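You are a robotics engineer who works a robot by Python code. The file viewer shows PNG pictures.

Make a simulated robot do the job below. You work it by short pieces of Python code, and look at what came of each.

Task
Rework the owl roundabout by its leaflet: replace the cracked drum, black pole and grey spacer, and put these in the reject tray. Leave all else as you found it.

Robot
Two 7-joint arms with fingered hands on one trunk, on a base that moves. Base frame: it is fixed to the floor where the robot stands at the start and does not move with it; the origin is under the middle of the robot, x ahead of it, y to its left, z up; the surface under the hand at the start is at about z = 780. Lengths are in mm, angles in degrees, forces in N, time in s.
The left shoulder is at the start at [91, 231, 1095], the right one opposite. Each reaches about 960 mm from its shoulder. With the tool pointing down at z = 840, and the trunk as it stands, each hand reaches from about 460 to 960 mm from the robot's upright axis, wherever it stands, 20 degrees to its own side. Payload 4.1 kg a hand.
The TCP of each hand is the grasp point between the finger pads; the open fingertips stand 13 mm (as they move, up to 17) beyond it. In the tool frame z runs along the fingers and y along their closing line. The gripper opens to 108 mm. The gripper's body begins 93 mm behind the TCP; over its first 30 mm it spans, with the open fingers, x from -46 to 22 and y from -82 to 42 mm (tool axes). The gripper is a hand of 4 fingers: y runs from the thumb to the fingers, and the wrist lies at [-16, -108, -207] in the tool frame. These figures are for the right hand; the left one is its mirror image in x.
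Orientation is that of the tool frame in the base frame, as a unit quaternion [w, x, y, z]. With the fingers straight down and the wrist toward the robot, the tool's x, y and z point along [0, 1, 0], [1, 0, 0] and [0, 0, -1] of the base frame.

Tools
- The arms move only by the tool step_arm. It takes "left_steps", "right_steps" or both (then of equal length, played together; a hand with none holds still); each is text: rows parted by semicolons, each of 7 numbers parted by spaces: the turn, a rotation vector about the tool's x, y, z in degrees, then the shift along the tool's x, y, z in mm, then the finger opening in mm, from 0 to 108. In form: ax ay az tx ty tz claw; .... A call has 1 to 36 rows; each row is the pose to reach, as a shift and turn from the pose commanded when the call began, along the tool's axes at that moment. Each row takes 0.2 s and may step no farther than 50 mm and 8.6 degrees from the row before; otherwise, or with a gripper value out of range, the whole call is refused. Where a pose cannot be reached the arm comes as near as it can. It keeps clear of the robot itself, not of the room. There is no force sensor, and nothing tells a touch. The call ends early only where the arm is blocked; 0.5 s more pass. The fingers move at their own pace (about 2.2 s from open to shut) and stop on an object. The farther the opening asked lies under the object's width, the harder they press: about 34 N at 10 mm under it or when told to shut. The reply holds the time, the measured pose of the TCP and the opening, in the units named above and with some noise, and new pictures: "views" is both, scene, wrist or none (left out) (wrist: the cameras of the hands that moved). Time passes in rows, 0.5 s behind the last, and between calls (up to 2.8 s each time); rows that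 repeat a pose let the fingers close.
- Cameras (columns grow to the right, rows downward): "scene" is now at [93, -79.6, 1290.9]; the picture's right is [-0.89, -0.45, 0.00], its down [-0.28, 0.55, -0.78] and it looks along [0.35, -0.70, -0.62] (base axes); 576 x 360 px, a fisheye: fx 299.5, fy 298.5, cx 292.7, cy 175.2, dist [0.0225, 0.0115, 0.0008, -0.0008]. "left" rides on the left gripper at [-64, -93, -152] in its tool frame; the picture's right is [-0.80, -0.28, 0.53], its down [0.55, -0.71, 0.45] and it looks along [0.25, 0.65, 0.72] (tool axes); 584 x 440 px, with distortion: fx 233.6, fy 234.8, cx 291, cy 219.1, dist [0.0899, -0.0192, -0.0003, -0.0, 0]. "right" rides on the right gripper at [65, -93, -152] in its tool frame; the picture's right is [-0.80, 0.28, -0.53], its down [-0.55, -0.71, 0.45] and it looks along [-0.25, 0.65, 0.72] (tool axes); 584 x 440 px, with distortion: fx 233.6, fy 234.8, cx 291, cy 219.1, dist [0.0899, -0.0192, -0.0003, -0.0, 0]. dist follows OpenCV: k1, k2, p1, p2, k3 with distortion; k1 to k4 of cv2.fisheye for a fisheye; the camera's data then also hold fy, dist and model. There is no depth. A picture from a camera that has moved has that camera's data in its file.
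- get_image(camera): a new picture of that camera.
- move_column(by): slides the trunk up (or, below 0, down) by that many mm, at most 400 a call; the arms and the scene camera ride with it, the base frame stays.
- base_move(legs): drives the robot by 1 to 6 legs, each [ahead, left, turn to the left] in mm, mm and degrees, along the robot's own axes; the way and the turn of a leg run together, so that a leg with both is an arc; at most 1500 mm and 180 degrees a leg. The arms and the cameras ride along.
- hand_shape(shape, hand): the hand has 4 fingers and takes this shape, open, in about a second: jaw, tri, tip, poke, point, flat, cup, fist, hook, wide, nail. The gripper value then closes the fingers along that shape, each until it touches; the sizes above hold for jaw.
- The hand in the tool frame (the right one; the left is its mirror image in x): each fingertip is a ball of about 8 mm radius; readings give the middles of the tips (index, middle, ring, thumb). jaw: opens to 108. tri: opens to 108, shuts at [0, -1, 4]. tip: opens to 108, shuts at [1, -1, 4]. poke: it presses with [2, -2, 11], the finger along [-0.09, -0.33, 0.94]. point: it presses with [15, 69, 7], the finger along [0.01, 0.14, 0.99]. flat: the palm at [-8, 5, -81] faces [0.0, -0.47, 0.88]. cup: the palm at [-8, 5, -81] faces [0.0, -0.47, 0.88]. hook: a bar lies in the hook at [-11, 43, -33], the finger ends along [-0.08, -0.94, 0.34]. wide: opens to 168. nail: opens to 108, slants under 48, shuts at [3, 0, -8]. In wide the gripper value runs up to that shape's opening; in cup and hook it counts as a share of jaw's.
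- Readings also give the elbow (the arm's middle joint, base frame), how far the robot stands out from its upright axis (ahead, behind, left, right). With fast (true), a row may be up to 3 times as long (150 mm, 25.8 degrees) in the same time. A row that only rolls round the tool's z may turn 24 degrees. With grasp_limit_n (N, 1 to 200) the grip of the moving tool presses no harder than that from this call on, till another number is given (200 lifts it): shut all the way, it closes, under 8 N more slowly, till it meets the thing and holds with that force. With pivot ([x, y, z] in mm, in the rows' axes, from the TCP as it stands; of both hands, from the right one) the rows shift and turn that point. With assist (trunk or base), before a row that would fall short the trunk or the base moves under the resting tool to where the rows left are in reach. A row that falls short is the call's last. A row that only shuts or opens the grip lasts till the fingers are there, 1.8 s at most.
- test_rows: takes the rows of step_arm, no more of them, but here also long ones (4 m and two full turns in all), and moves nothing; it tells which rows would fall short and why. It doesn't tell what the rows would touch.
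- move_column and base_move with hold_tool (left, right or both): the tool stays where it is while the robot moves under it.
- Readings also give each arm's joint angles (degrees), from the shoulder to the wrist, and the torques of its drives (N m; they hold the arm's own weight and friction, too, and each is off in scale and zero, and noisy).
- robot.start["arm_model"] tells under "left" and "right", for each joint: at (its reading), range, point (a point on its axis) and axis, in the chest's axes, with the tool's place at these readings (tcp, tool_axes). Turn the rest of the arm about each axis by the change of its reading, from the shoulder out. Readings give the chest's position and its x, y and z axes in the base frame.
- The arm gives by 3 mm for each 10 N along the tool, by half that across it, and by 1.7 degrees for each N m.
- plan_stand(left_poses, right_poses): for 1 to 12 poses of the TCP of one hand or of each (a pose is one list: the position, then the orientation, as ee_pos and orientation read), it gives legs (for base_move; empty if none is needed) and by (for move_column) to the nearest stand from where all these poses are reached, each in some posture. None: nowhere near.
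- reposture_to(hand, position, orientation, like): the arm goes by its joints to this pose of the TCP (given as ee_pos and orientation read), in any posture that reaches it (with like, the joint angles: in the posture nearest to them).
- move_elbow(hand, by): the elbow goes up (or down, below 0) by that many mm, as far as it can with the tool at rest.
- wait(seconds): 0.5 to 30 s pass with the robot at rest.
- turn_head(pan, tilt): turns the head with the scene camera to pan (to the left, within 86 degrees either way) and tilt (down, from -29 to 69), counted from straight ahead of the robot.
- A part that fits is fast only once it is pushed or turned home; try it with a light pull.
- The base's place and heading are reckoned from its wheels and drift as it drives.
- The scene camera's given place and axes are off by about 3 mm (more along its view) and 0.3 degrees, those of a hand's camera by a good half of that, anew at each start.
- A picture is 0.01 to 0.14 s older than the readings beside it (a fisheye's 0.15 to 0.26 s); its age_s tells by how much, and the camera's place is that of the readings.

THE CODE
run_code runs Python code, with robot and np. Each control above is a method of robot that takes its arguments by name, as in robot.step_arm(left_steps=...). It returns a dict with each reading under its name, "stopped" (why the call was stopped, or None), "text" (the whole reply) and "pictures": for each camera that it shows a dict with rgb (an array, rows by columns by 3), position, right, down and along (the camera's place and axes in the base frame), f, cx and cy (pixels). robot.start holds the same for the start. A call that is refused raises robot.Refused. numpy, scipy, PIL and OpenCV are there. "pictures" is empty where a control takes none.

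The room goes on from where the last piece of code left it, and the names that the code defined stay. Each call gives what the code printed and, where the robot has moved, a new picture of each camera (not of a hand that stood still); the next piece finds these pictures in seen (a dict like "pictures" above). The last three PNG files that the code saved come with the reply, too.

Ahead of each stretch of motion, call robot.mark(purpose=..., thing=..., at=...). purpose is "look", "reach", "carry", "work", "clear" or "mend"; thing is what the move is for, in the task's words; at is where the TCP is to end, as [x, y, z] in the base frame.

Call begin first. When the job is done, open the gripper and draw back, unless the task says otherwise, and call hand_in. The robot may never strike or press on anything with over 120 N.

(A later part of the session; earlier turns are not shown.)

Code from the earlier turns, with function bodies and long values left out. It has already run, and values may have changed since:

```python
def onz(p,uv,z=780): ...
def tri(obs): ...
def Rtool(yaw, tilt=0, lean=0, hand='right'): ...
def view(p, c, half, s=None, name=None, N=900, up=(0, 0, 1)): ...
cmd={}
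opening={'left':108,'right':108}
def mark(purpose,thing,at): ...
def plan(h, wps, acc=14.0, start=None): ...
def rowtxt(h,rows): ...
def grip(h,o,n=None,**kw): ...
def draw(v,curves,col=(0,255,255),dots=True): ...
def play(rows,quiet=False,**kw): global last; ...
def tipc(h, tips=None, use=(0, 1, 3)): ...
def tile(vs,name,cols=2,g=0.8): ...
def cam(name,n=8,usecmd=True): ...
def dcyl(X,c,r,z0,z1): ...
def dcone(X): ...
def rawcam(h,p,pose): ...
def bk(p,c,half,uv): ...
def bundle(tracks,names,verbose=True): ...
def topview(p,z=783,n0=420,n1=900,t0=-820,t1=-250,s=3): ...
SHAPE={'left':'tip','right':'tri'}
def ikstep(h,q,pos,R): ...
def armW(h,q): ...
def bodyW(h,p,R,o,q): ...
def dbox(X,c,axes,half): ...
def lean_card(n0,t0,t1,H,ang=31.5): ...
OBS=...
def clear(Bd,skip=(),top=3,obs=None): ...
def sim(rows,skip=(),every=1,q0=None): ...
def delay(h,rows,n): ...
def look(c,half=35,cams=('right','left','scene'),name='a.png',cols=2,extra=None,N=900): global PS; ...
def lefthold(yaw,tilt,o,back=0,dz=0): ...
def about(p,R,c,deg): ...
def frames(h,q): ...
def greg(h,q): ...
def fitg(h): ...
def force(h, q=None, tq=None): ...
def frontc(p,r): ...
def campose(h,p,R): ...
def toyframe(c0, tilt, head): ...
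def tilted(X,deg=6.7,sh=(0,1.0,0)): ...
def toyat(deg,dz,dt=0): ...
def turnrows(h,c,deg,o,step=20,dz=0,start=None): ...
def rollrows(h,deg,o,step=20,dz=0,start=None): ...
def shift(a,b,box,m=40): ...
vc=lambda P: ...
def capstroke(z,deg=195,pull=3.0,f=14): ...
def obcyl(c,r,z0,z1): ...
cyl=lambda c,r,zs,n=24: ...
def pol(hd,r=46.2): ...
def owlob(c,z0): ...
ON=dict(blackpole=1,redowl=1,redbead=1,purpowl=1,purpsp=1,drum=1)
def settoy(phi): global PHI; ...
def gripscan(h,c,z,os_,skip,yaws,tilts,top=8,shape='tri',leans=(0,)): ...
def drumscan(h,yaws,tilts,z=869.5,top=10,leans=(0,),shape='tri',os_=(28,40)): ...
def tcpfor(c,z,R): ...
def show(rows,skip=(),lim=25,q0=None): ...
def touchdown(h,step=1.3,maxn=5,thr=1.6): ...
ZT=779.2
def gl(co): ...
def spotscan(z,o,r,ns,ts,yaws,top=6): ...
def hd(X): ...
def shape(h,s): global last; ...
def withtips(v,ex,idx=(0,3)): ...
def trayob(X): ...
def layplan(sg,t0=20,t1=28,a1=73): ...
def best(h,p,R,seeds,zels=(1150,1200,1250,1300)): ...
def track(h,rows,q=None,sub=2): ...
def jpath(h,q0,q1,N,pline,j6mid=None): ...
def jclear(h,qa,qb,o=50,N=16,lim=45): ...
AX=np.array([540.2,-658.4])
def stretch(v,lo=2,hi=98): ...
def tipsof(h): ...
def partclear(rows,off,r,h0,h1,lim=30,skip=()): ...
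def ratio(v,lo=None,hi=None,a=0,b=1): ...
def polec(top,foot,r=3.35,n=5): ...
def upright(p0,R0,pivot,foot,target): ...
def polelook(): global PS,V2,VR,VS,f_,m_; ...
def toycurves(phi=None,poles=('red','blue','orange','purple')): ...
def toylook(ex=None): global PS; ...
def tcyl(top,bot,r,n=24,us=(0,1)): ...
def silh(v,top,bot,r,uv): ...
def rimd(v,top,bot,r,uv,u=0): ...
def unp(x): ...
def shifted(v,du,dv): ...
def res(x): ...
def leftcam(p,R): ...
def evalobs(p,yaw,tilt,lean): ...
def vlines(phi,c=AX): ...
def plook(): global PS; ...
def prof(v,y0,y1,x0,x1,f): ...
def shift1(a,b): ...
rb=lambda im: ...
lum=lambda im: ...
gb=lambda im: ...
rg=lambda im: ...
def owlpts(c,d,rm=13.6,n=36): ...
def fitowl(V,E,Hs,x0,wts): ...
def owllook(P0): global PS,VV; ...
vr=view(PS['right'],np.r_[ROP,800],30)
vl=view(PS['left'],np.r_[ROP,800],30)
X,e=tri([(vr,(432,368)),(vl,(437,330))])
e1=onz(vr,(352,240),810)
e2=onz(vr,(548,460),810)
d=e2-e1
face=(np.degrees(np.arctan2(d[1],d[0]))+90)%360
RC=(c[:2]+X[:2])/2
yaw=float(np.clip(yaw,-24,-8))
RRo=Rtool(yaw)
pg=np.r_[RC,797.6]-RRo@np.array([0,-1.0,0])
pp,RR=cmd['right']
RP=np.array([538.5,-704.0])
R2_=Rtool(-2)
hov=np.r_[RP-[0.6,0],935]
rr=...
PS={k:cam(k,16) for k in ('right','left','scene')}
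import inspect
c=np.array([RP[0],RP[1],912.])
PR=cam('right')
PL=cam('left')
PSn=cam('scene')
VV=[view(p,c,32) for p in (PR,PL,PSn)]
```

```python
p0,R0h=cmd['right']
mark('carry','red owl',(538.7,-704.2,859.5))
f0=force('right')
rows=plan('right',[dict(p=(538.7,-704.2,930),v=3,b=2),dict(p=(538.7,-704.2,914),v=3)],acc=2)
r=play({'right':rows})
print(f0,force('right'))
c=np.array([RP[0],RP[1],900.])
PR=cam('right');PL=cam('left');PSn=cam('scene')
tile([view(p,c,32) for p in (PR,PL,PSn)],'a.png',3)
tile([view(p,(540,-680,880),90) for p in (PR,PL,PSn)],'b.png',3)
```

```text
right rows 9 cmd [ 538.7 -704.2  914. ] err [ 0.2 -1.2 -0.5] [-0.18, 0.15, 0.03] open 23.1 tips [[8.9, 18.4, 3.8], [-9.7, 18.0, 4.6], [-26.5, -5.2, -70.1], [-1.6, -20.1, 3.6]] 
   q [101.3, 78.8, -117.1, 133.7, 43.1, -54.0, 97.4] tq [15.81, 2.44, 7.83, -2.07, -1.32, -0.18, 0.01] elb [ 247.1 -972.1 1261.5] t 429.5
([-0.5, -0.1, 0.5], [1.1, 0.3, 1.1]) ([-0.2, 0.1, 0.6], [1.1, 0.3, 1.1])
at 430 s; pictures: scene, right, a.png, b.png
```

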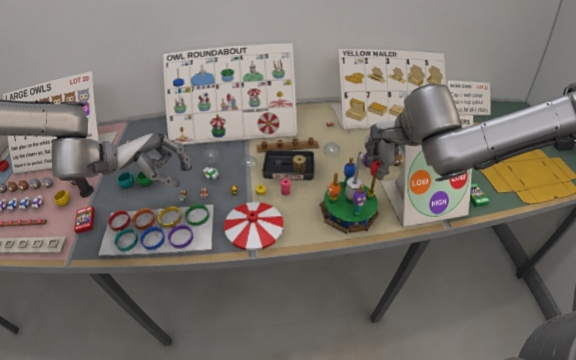

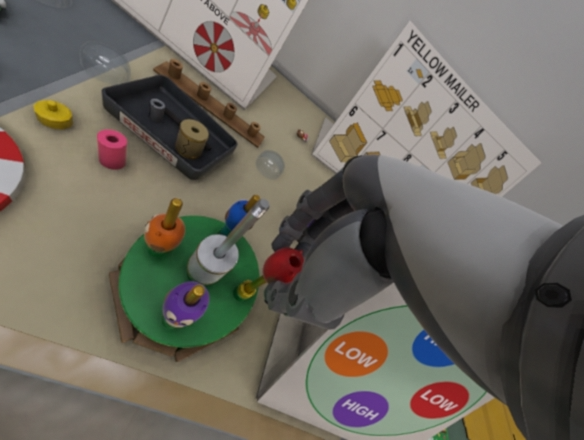

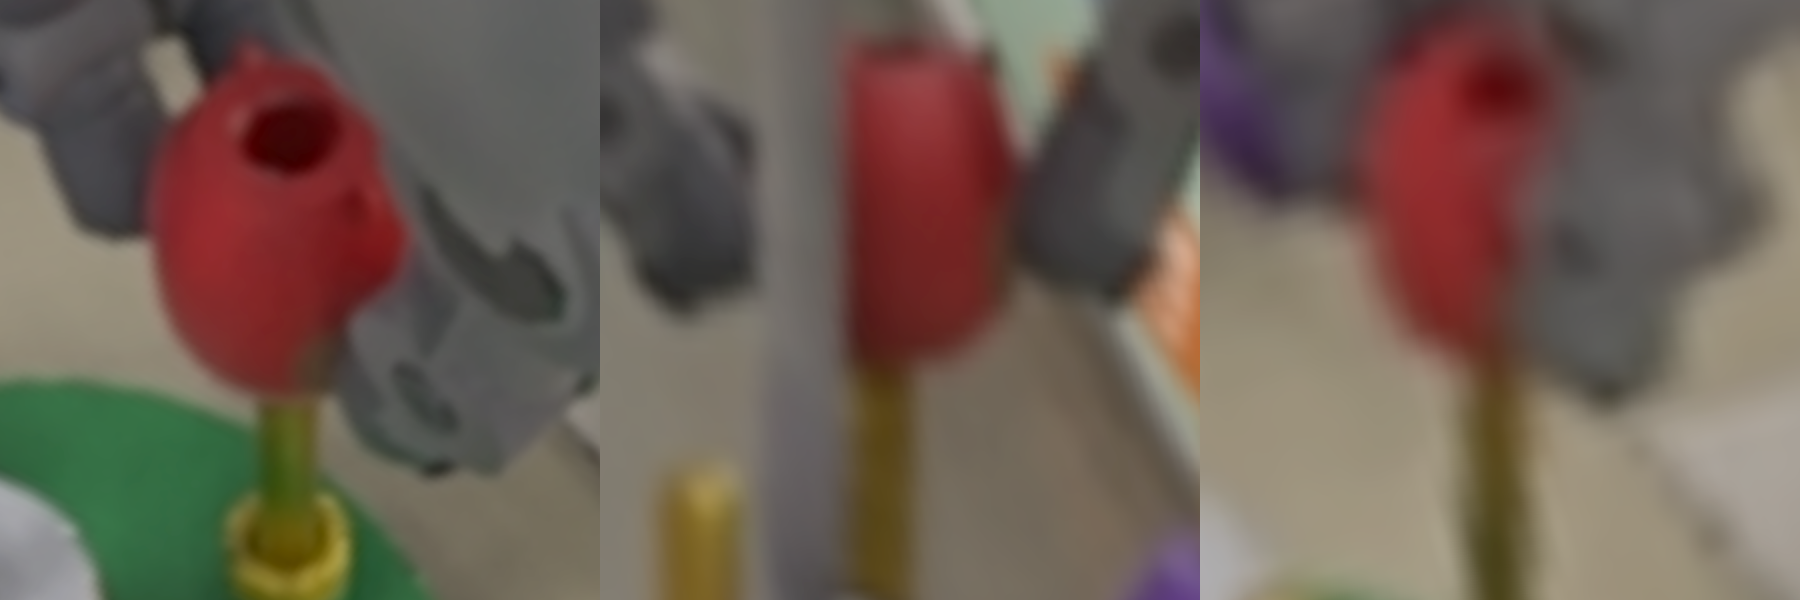

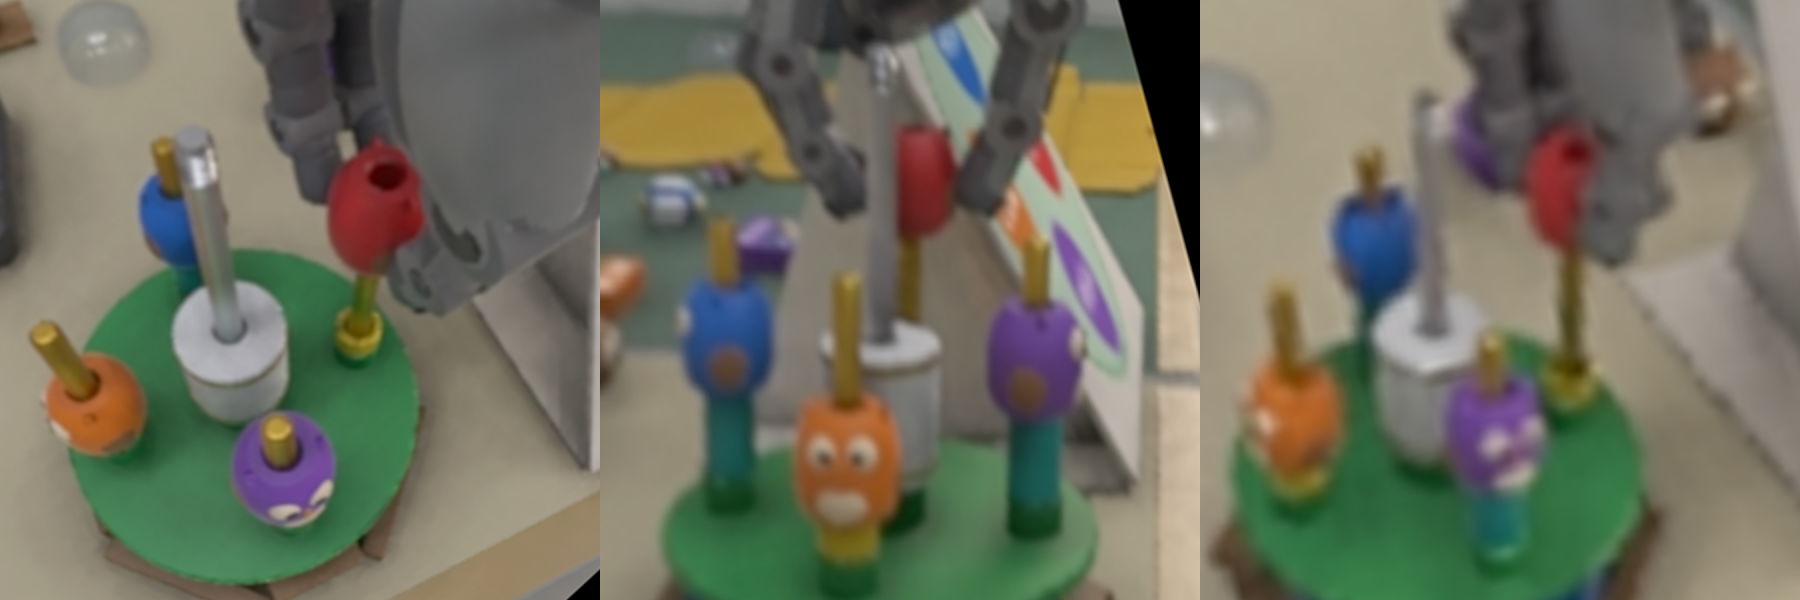

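```python
rows=plan('right',[dict(p=(538.7,-703.8,868),v=9,b=3),dict(p=(538.7,-703.8,860),v=3)],acc=3)
show(rows+[(rows[-1][0],rows[-1][1],38)],lim=20) if False else None
try:
    show({'right':rows+[(rows[-1][0],rows[-1][1],38)]},lim=20)
except Exception as e:
    print('E',e); 
    try: show(rows,lim=20)
    except Exception as e: print('E2',e)
```

```text
rows 11 arm-arm (352.7, 'indextip', 'camera', 9)
  right [('t_pole_red', 0.2, 'thumbtip', 0), ('t_sp_red', 8.6, 'thumbtip', 9), ('t_owl_blue', 10.8, 'index', 10), ('t_drum', 14.1, 'indextip', 5), ('axle', 17.3, 'palm', 9), ('t_sock_red', 18.4, 'thumbtip', 9), ] q [  93.7   75.7 -117.7  131.3   33.6  -52.9  103.1] elb [ 269.  -970.5 1228.1]
at 430 s; pictures: none, as the robot has not moved
```

```python
r=play({'right':rows})
print(force('right'))
c=np.array([RP[0],RP[1],855.])
PR=cam('right');PL=cam('left');PSn=cam('scene')
tile([view(p,c,40) for p in (PR,PL,PSn)],'a.png',3)
tile([view(p,(540,-670,870),90) for p in (PR,PL,PSn)],'b.png',3)
```

```text
right rows 10 cmd [ 538.7 -703.8  860. ] err [ 0.2 -0.1  0.2] [-0.18, 0.15, 0.03] open 22.8 tips [[8.9, 18.4, 3.8], [-8.2, 17.9, 3.7], [-26.5, -5.2, -70.1], [-1.6, -20.1, 3.6]] 
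   q [93.8, 75.6, -117.9, 131.3, 33.5, -53.1, 103.0] tq [16.54, 3.85, 7.52, -0.88, -1.42, -0.2, 0.03] elb [ 264.8 -970.6 1231.5] t 432.0
([-0.2, -0.2, -0.0], [1.1, 0.4, 1.1])
at 432 s; pictures: scene, right, a.png, b.png
```

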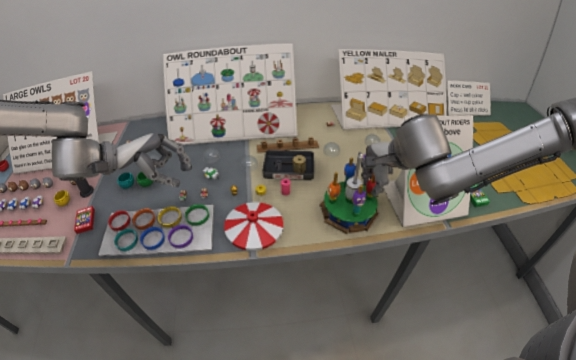

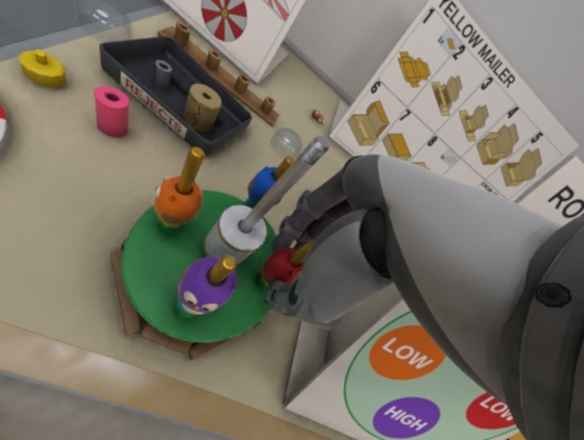

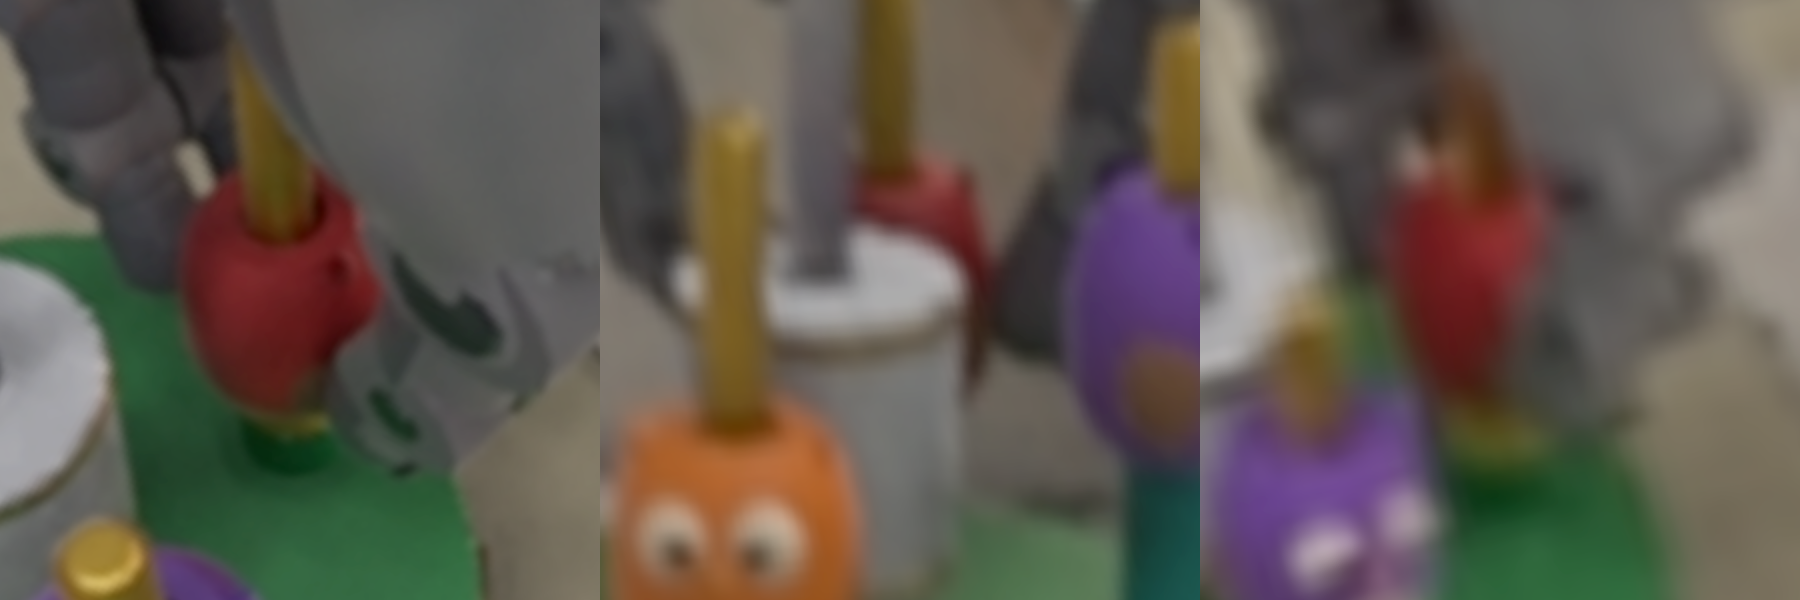

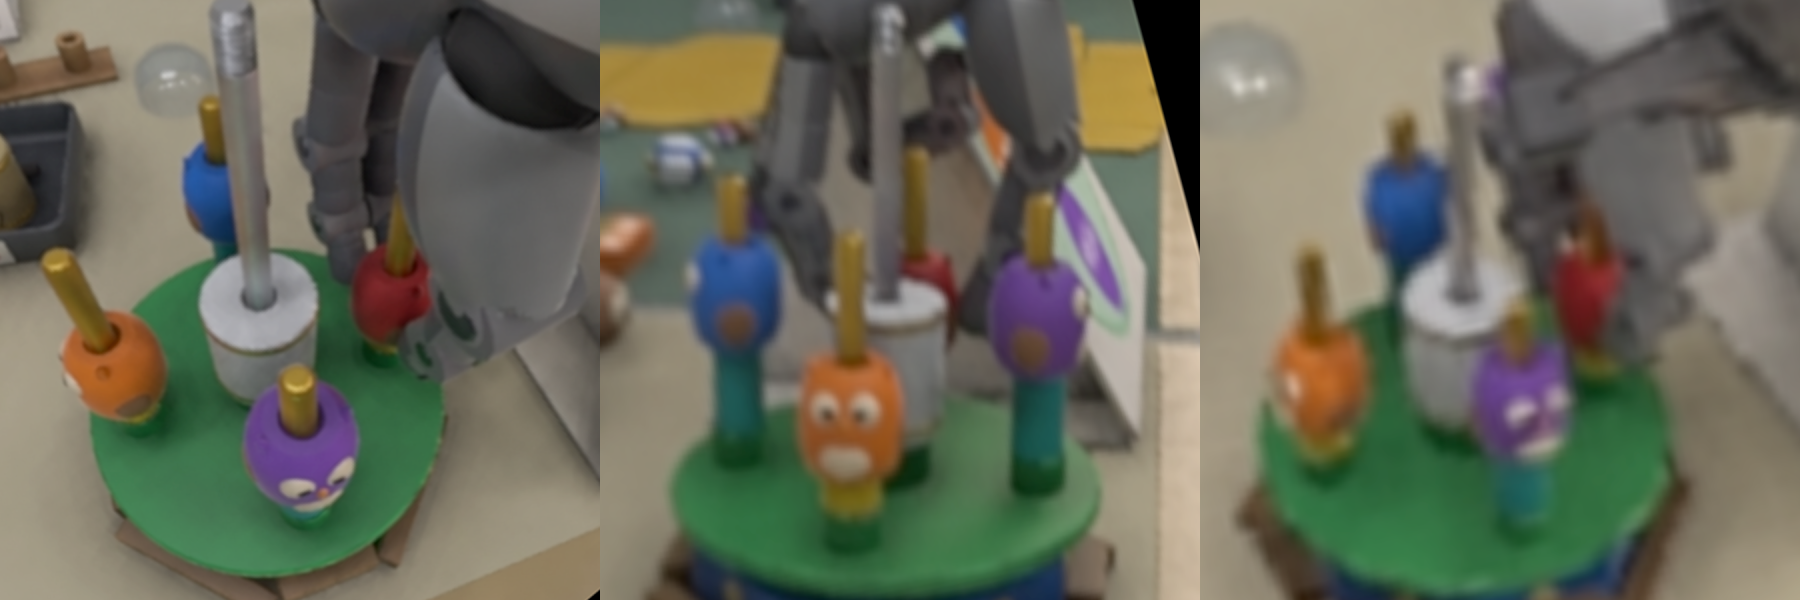

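```python
p0,R0h=cmd['right']
rel=[(p0+[0,0,-.5],R0h,23),(p0+[0,0,-.5],R0h,38)]
rows=plan('right',[dict(p=(538.7,-705,1003),v=32,b=14,o=38),dict(p=(600,-560,1000),R=Rtool(70),v=45,b=40,o=46),dict(p=(625,-512,880),R=Rtool(100),v=40,o=46)],acc=12,start=(p0,R0h))
print(len(rows))
q=show({'right':rows},lim=30,skip=('t_pole_red','t_sp_red'))
SL=np.array([625,-512.])
v=[view(p,(625,-512,800),45) for p in (PR,PL,PSn)]
tile([draw(x,cyl(SL,13,[ZT,ZT+41])) for x in v],'a.png',3)
print(robot.test_rows(right_steps=rowtxt('right',rows))['text'])
```

```text
24
rows 24 arm-arm (159.6, 'indextip', 'middle', 23)
  right [('t_owl_blue', 11.4, 'index', 0), ('axle', 18.2, 'palm', 0), ('t_pole_blue', 20.1, 'index', 0), ('t_drum', 20.5, 'indextip', 0), ('card', 22.4, 'palm', 0), ('t_owl_purple', 23.1, 'thumb', 0), ('t_sp_blue', 24.6, 'indextip', 0), ('t_sock_red', 28.3, 'thumbtip', 0), ('t_pole_purple', 28.6, 'thumb', 0), ] q [ 87.9  45.1 -83.9  81.9 128.9 -57.6 -58.3] elb [ 397.9 -821.1 1169.1]
every row is in reach
right fingertips at the last pose, as now bent (base frame): [[497.0, -612.0, 876.0], [515.0, -613.0, 876.0], [532.0, -637.0, 950.0], [505.0, -651.0, 877.0]]
at 432 s; pictures: scene, a.png
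```

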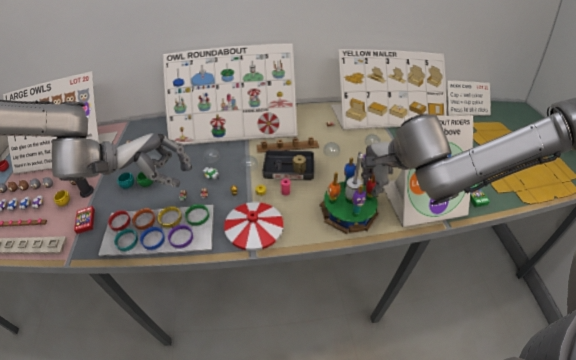

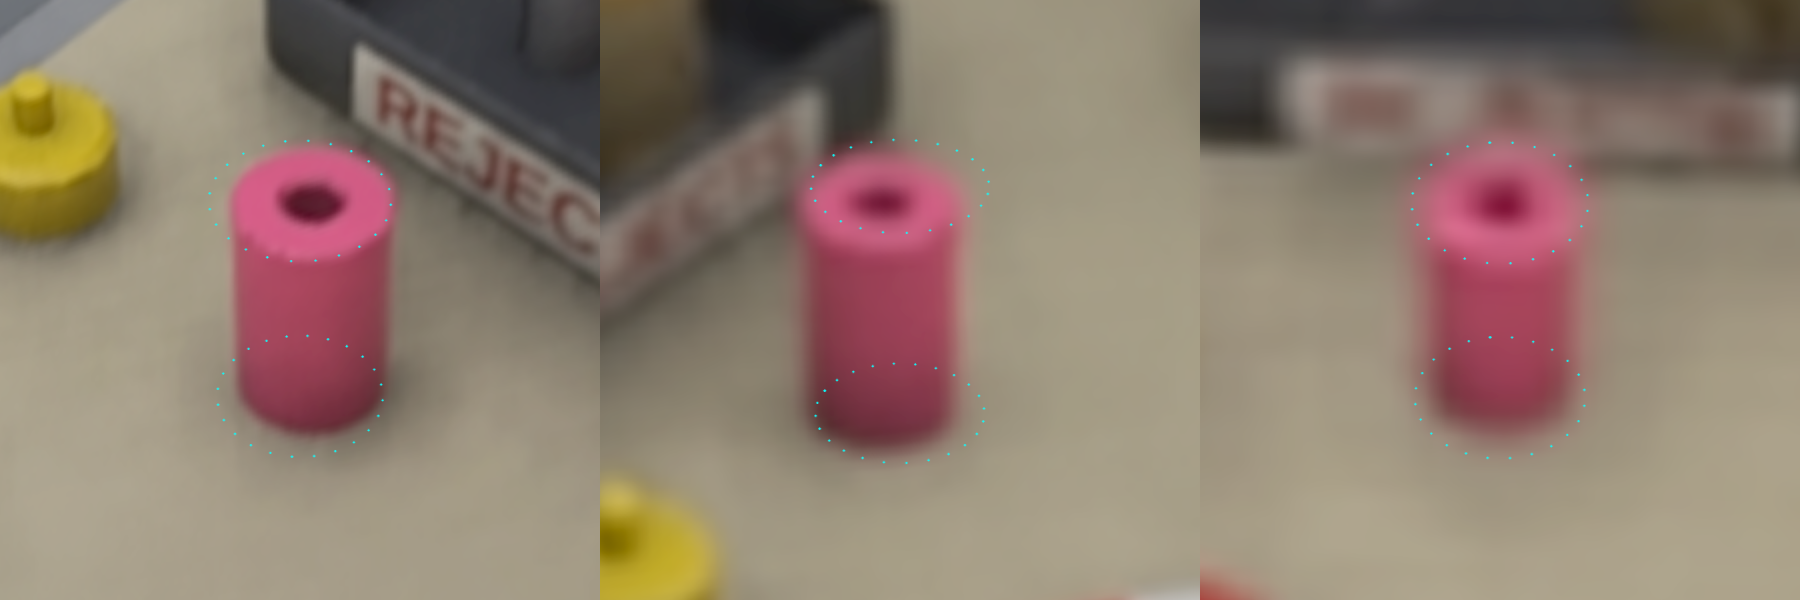

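```python
mark('clear','red owl',(538.7,-705,1000))
play({'right':rel},quiet=True)
rows=plan('right',[dict(p=(538.7,-705,1000),v=32,o=38)],acc=12)
r=play({'right':rows})
ON['redowl']=1; settoy(266.8)
PR=cam('right');PL=cam('left');PSn=cam('scene')
tile([view(p,(540,-660,875),90) for p in (PR,PL,PSn)],'b.png',3)
tile([draw(view(p,(540,-690,875),60),toycurves()) for p in (PR,PL,PSn)],'a.png',3)
```

```text
right rows 8 cmd [ 538.7 -705.  1000. ] err [-0.  -1.1 -0.4] [-0.09, 0.07, 0.03] open 36.7 tips [[10.3, 25.2, 3.8], [-10.6, 26.1, 3.7], [-27.1, -8.0, -60.2], [-2.5, -26.4, 3.6]] 
   q [113.4, 82.4, -115.2, 134.4, 60.0, -56.2, 87.6] tq [15.02, -0.98, 7.95, -3.73, -1.45, -0.13, 0.03] elb [ 215.  -973.8 1304.7] t 435.4
at 435 s; pictures: scene, right, b.png, a.png
```

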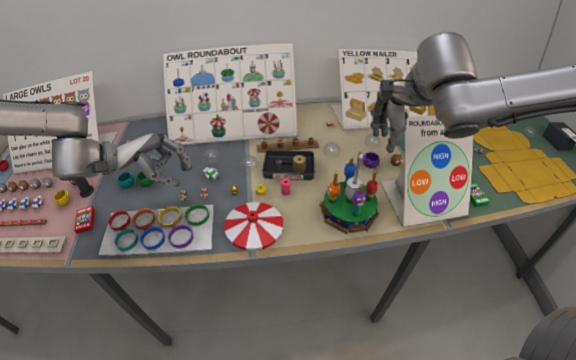

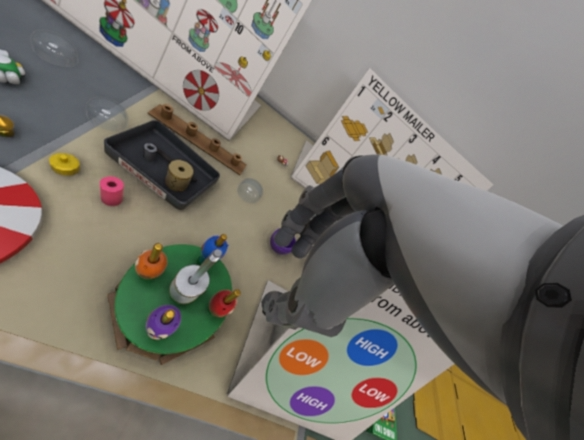

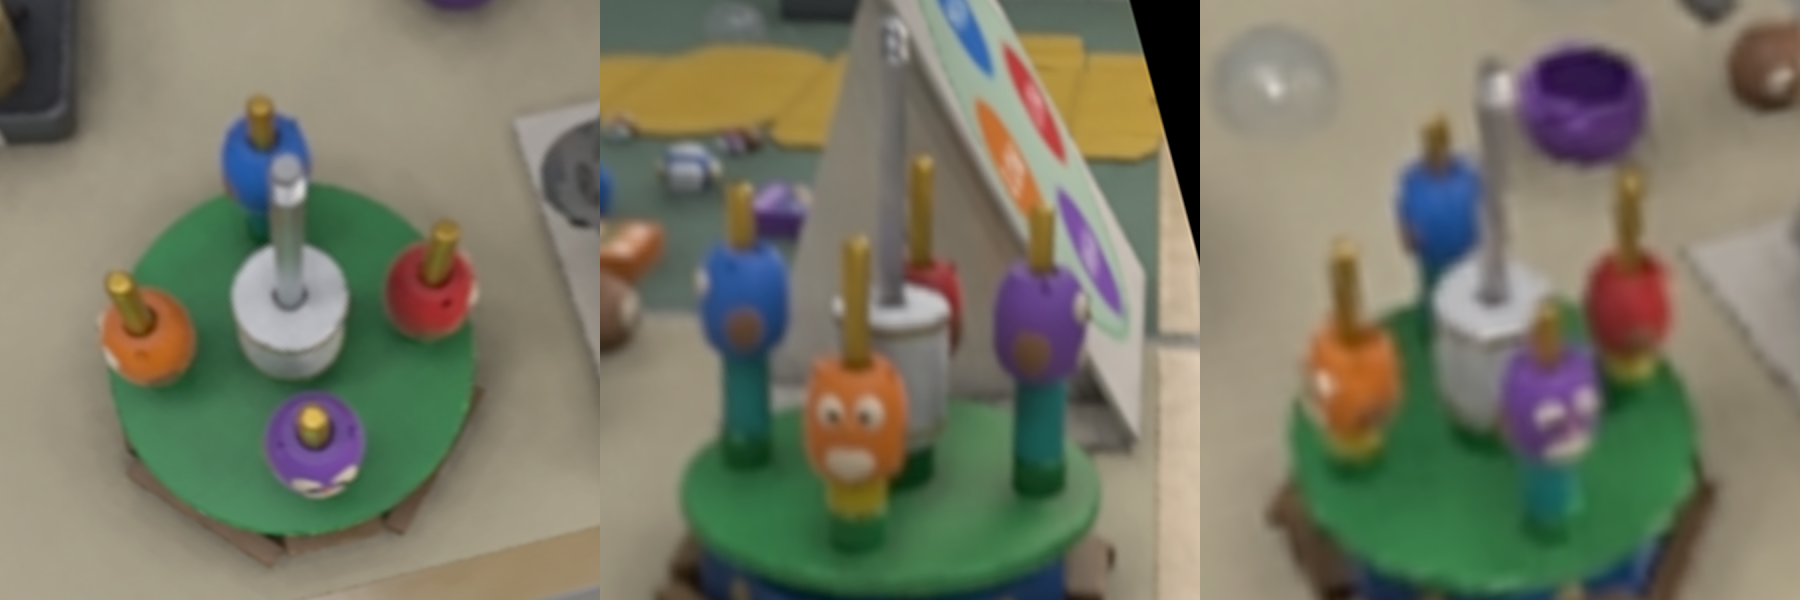

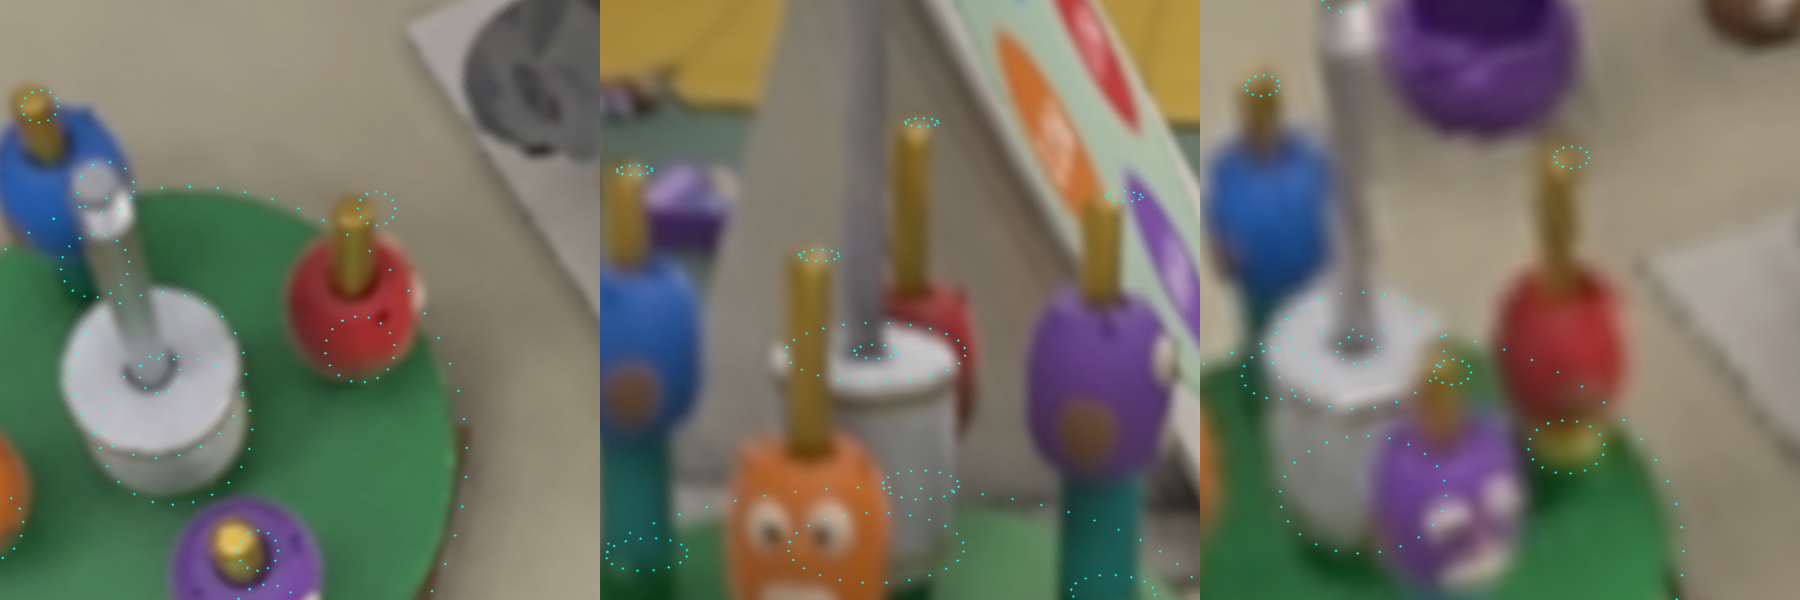

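```python
import glob,os
print(sorted(glob.glob('*.png'),key=os.path.getmtime)[-60:])
PRn=cam('right',16); PLn=cam('left',16); PSn=cam('scene',16)
c=(915,-410,890)
tile([view(p,c,210,N=1200) for p in (PSn,)],'a.png',1)
tile([view(p,c,210,N=1200) for p in (PRn,)],'b.png',1)
```

```text
['s0.png', 'r0.png', 's0c.png', 'o.png', 'c.png', 's.png', 'b.png', 'a.png']
at 435 s; pictures: a.png, b.png
```

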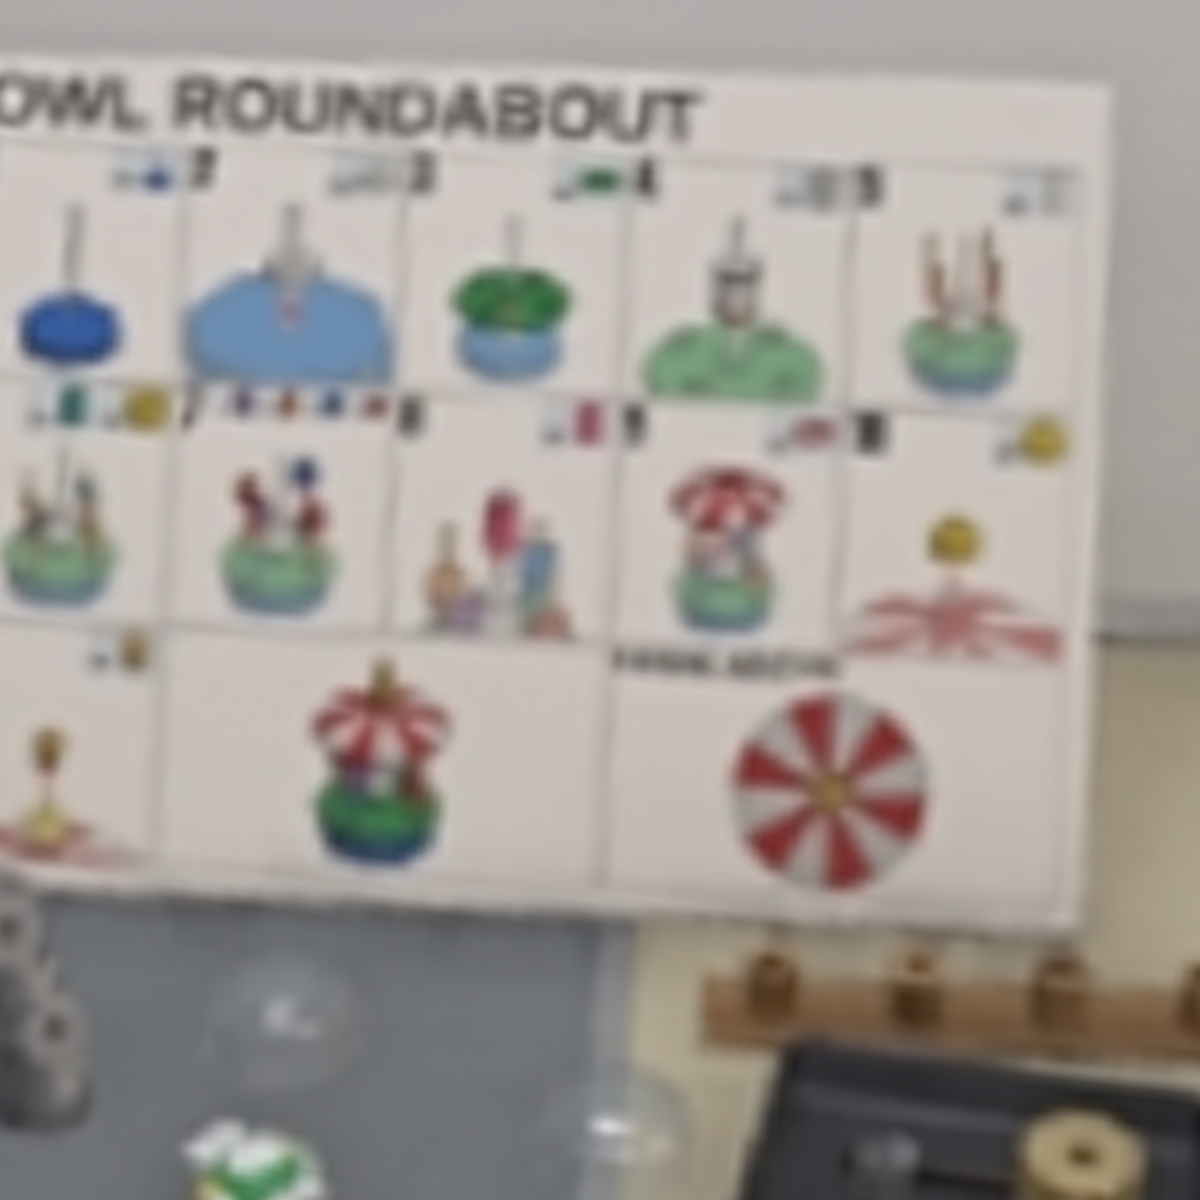

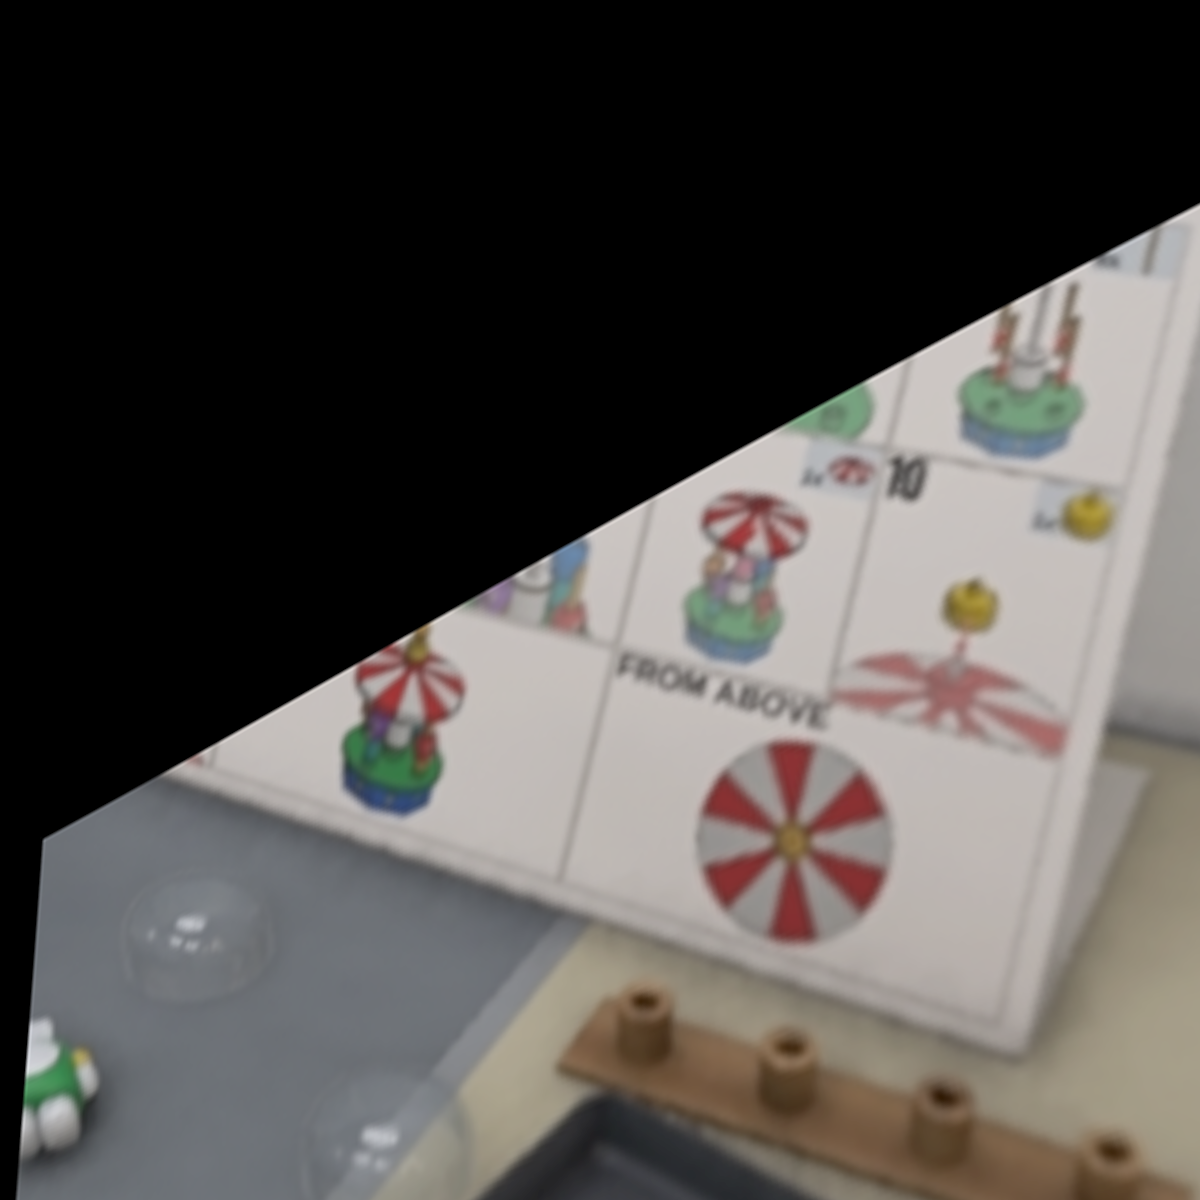

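```python
mark('reach','pink sleeve',(626,-512,810))
rows=plan('right',[dict(p=(590,-570,1000),R=Rtool(65),v=45,b=50,o=46),dict(p=(626,-512,860),R=Rtool(100),v=40,o=46)],acc=12)
print(len(rows))
q=show({'right':rows},lim=30)
r=play({'right':rows})
PR=cam('right');PL=cam('left');PSn=cam('scene')
SL=np.array([626,-512.])
v=[view(p,(626,-512,815),55) for p in (PR,PL,PSn)]
tile([draw(x,cyl(SL,11.8,[ZT,ZT+40])) for x in v],'a.png',3)
```

```text
17
rows 17 arm-arm (161.5, 'indextip', 'middle', 16)
  right [('axle', 25.0, 'thumbtip', 5), ] q [ 86.4  44.2 -84.3  81.1 128.2 -56.6 -59.3] elb [ 399.8 -818.8 1157.5]
right rows 17 cmd [ 626. -512.  860.] err [-1.   1.9  0.7] [-0.04, 0.22, 0.05] open 43.6 tips [[9.7, 29.3, 3.1], [-10.1, 29.7, 4.9], [-27.1, -8.0, -60.2], [-3.2, -30.8, 3.3]] 
   q [86.2, 44.4, -84.3, 81.5, 127.7, -56.5, -58.9] tq [25.15, 7.21, 9.51, -2.14, -0.51, 0.17, 0.07] elb [ 396.2 -819.9 1158.7] t 439.3
at 439 s; pictures: scene, right, a.png
```

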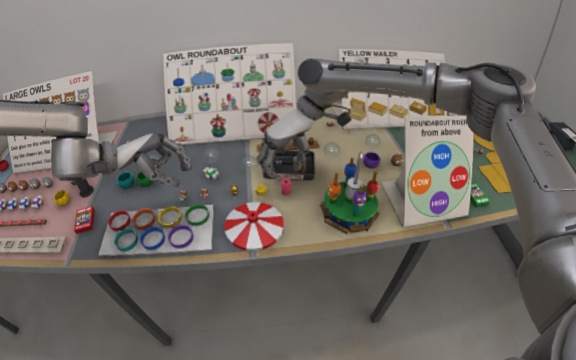

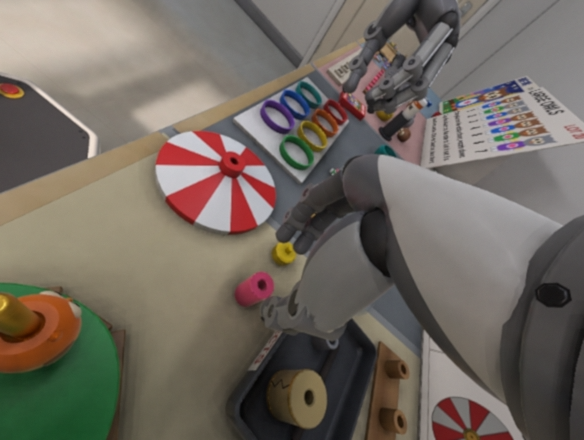

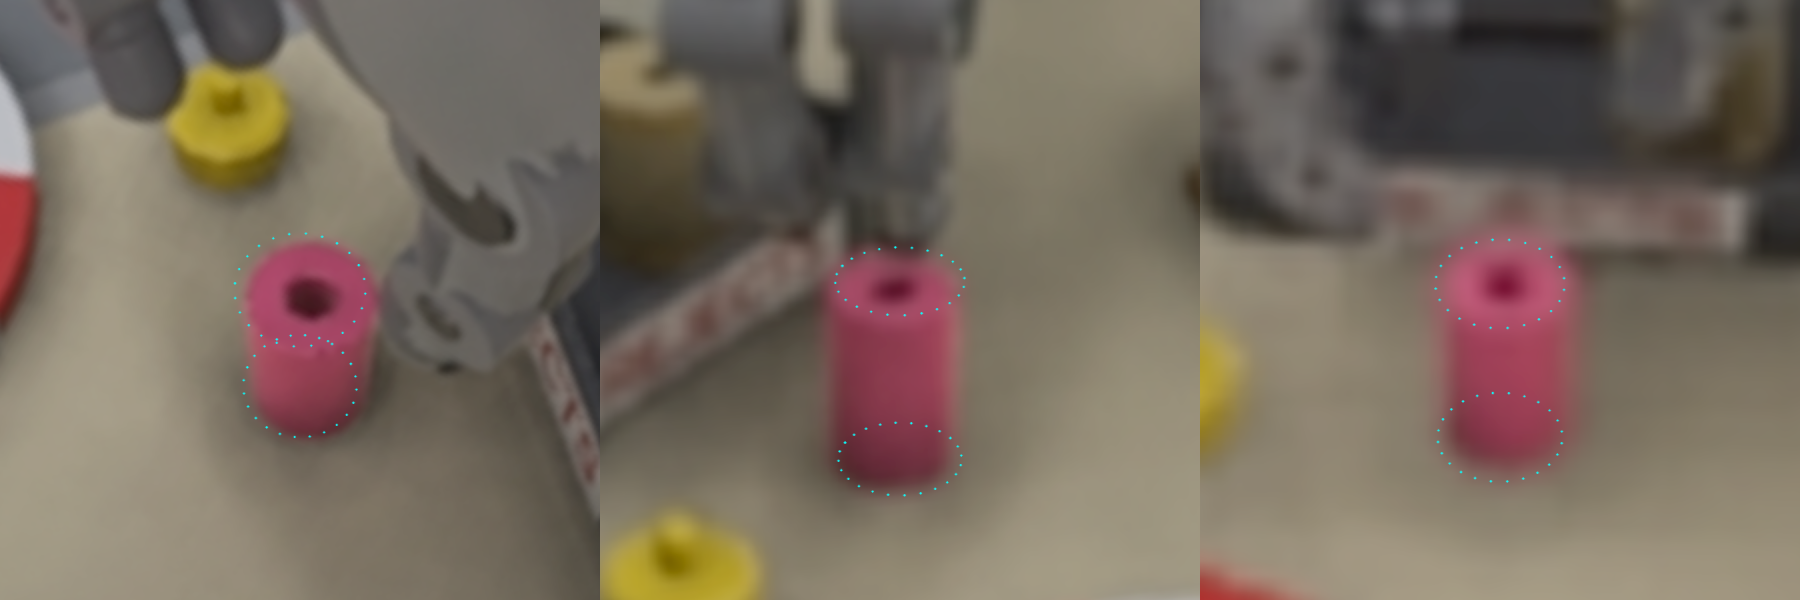

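```python
rows=plan('right',[dict(p=(626.6,-512.8,815),v=14,o=36)],acc=6)
r=play({'right':rows})
PR=cam('right');PL=cam('left');PSn=cam('scene')
v=[view(p,(626,-512,810),40) for p in (PR,PL,PSn)]
tile([draw(x,cyl(cmd['right'][0][:2],11.8,[ZT,ZT+40])) for x in v],'a.png',3)
```

```text
right rows 6 cmd [ 626.6 -512.8  815. ] err [-0.2  1.4  0.5] [-0.16, 0.2, -0.06] open 36.6 tips [[9.7, 25.4, 4.0], [-9.8, 25.5, 4.2], [-27.1, -8.0, -60.2], [-2.5, -27.0, 3.0]] 
   q [82.9, 42.3, -85.3, 79.3, 126.4, -54.3, -61.5] tq [24.69, 6.85, 9.24, -1.83, -0.45, 0.26, 0.04] elb [ 397.8 -815.4 1134.9] t 440.8
at 441 s; pictures: scene, right, a.png
```

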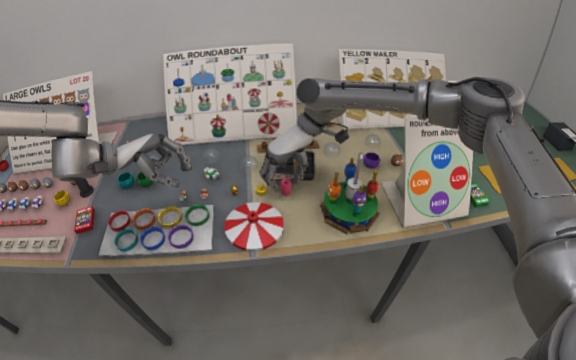

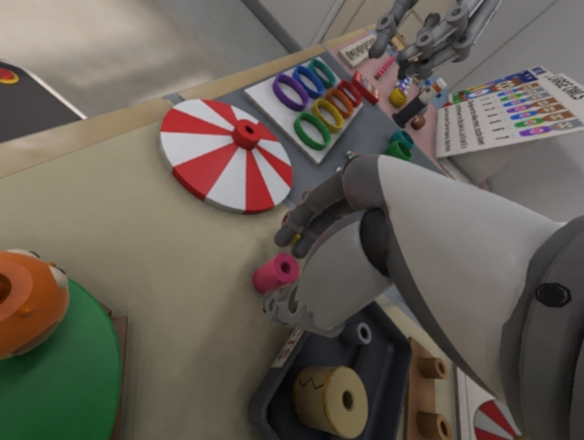

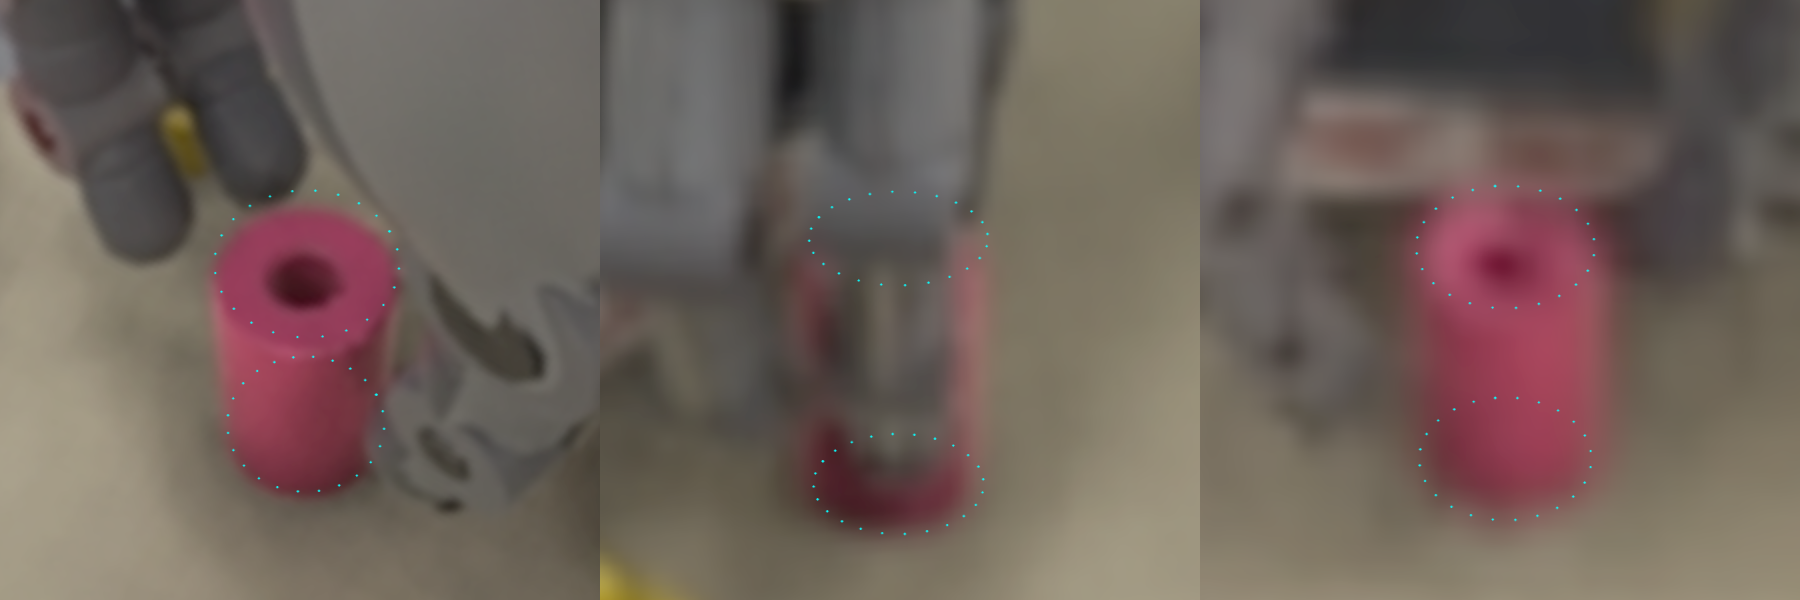

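```python
p,R=cmd['right']
play({'right':[(p+[0,0,-2],R,33),(p+[0,0,-2],R,0)]},grasp_limit_n=7)
OBS.pop('sleeve',None)
PRg=cam('right')
rows=plan('right',[dict(p=(626,-513,900),v=22,b=30),dict(p=(600,-560,1012),v=40,b=45),dict(p=(541,-658.5,1012),v=35,b=6),dict(p=(541,-658.5,1002),v=8)],acc=10)
print(len(rows)); show({'right':rows},lim=25); partclear(rows,(0,0),12,-34+10,-10)
tile([draw(view(PRg,(626,-512,810),40),cyl(cmd['right'][0][:2],11.8,[ZT,ZT+38]))],'a.png',1)
```

```text
right rows 2 cmd [ 626.6 -512.8  813. ] err [0.2 1.7 1. ] [-0.16, 0.2, -0.06] open 17.2 tips [[9.9, 11.5, 4.3], [-10.3, 14.7, 4.1], [-27.1, -8.0, -60.2], [-1.7, -20.6, 2.3]] 
   q [82.8, 42.3, -85.4, 79.5, 126.3, -54.1, -61.4] tq [24.59, 7.15, 9.06, -1.79, -0.43, 0.14, 0.05] elb [ 399.9 -812.8 1134.2] t 442.4
16
rows 16 arm-arm (174.4, 'indextip', 'palm', 1)
  right [('cap', 24.4, 'middletip', 0), ('axle', 24.8, 'camera', 0), ] q [ 93.   72.  -80.1 101.  136.8 -67.4 -58.8] elb [ 290.6 -948.7 1240.3]
[('table', 2.4), ('axle', 3.0)]
at 442 s; pictures: scene, right, a.png
```

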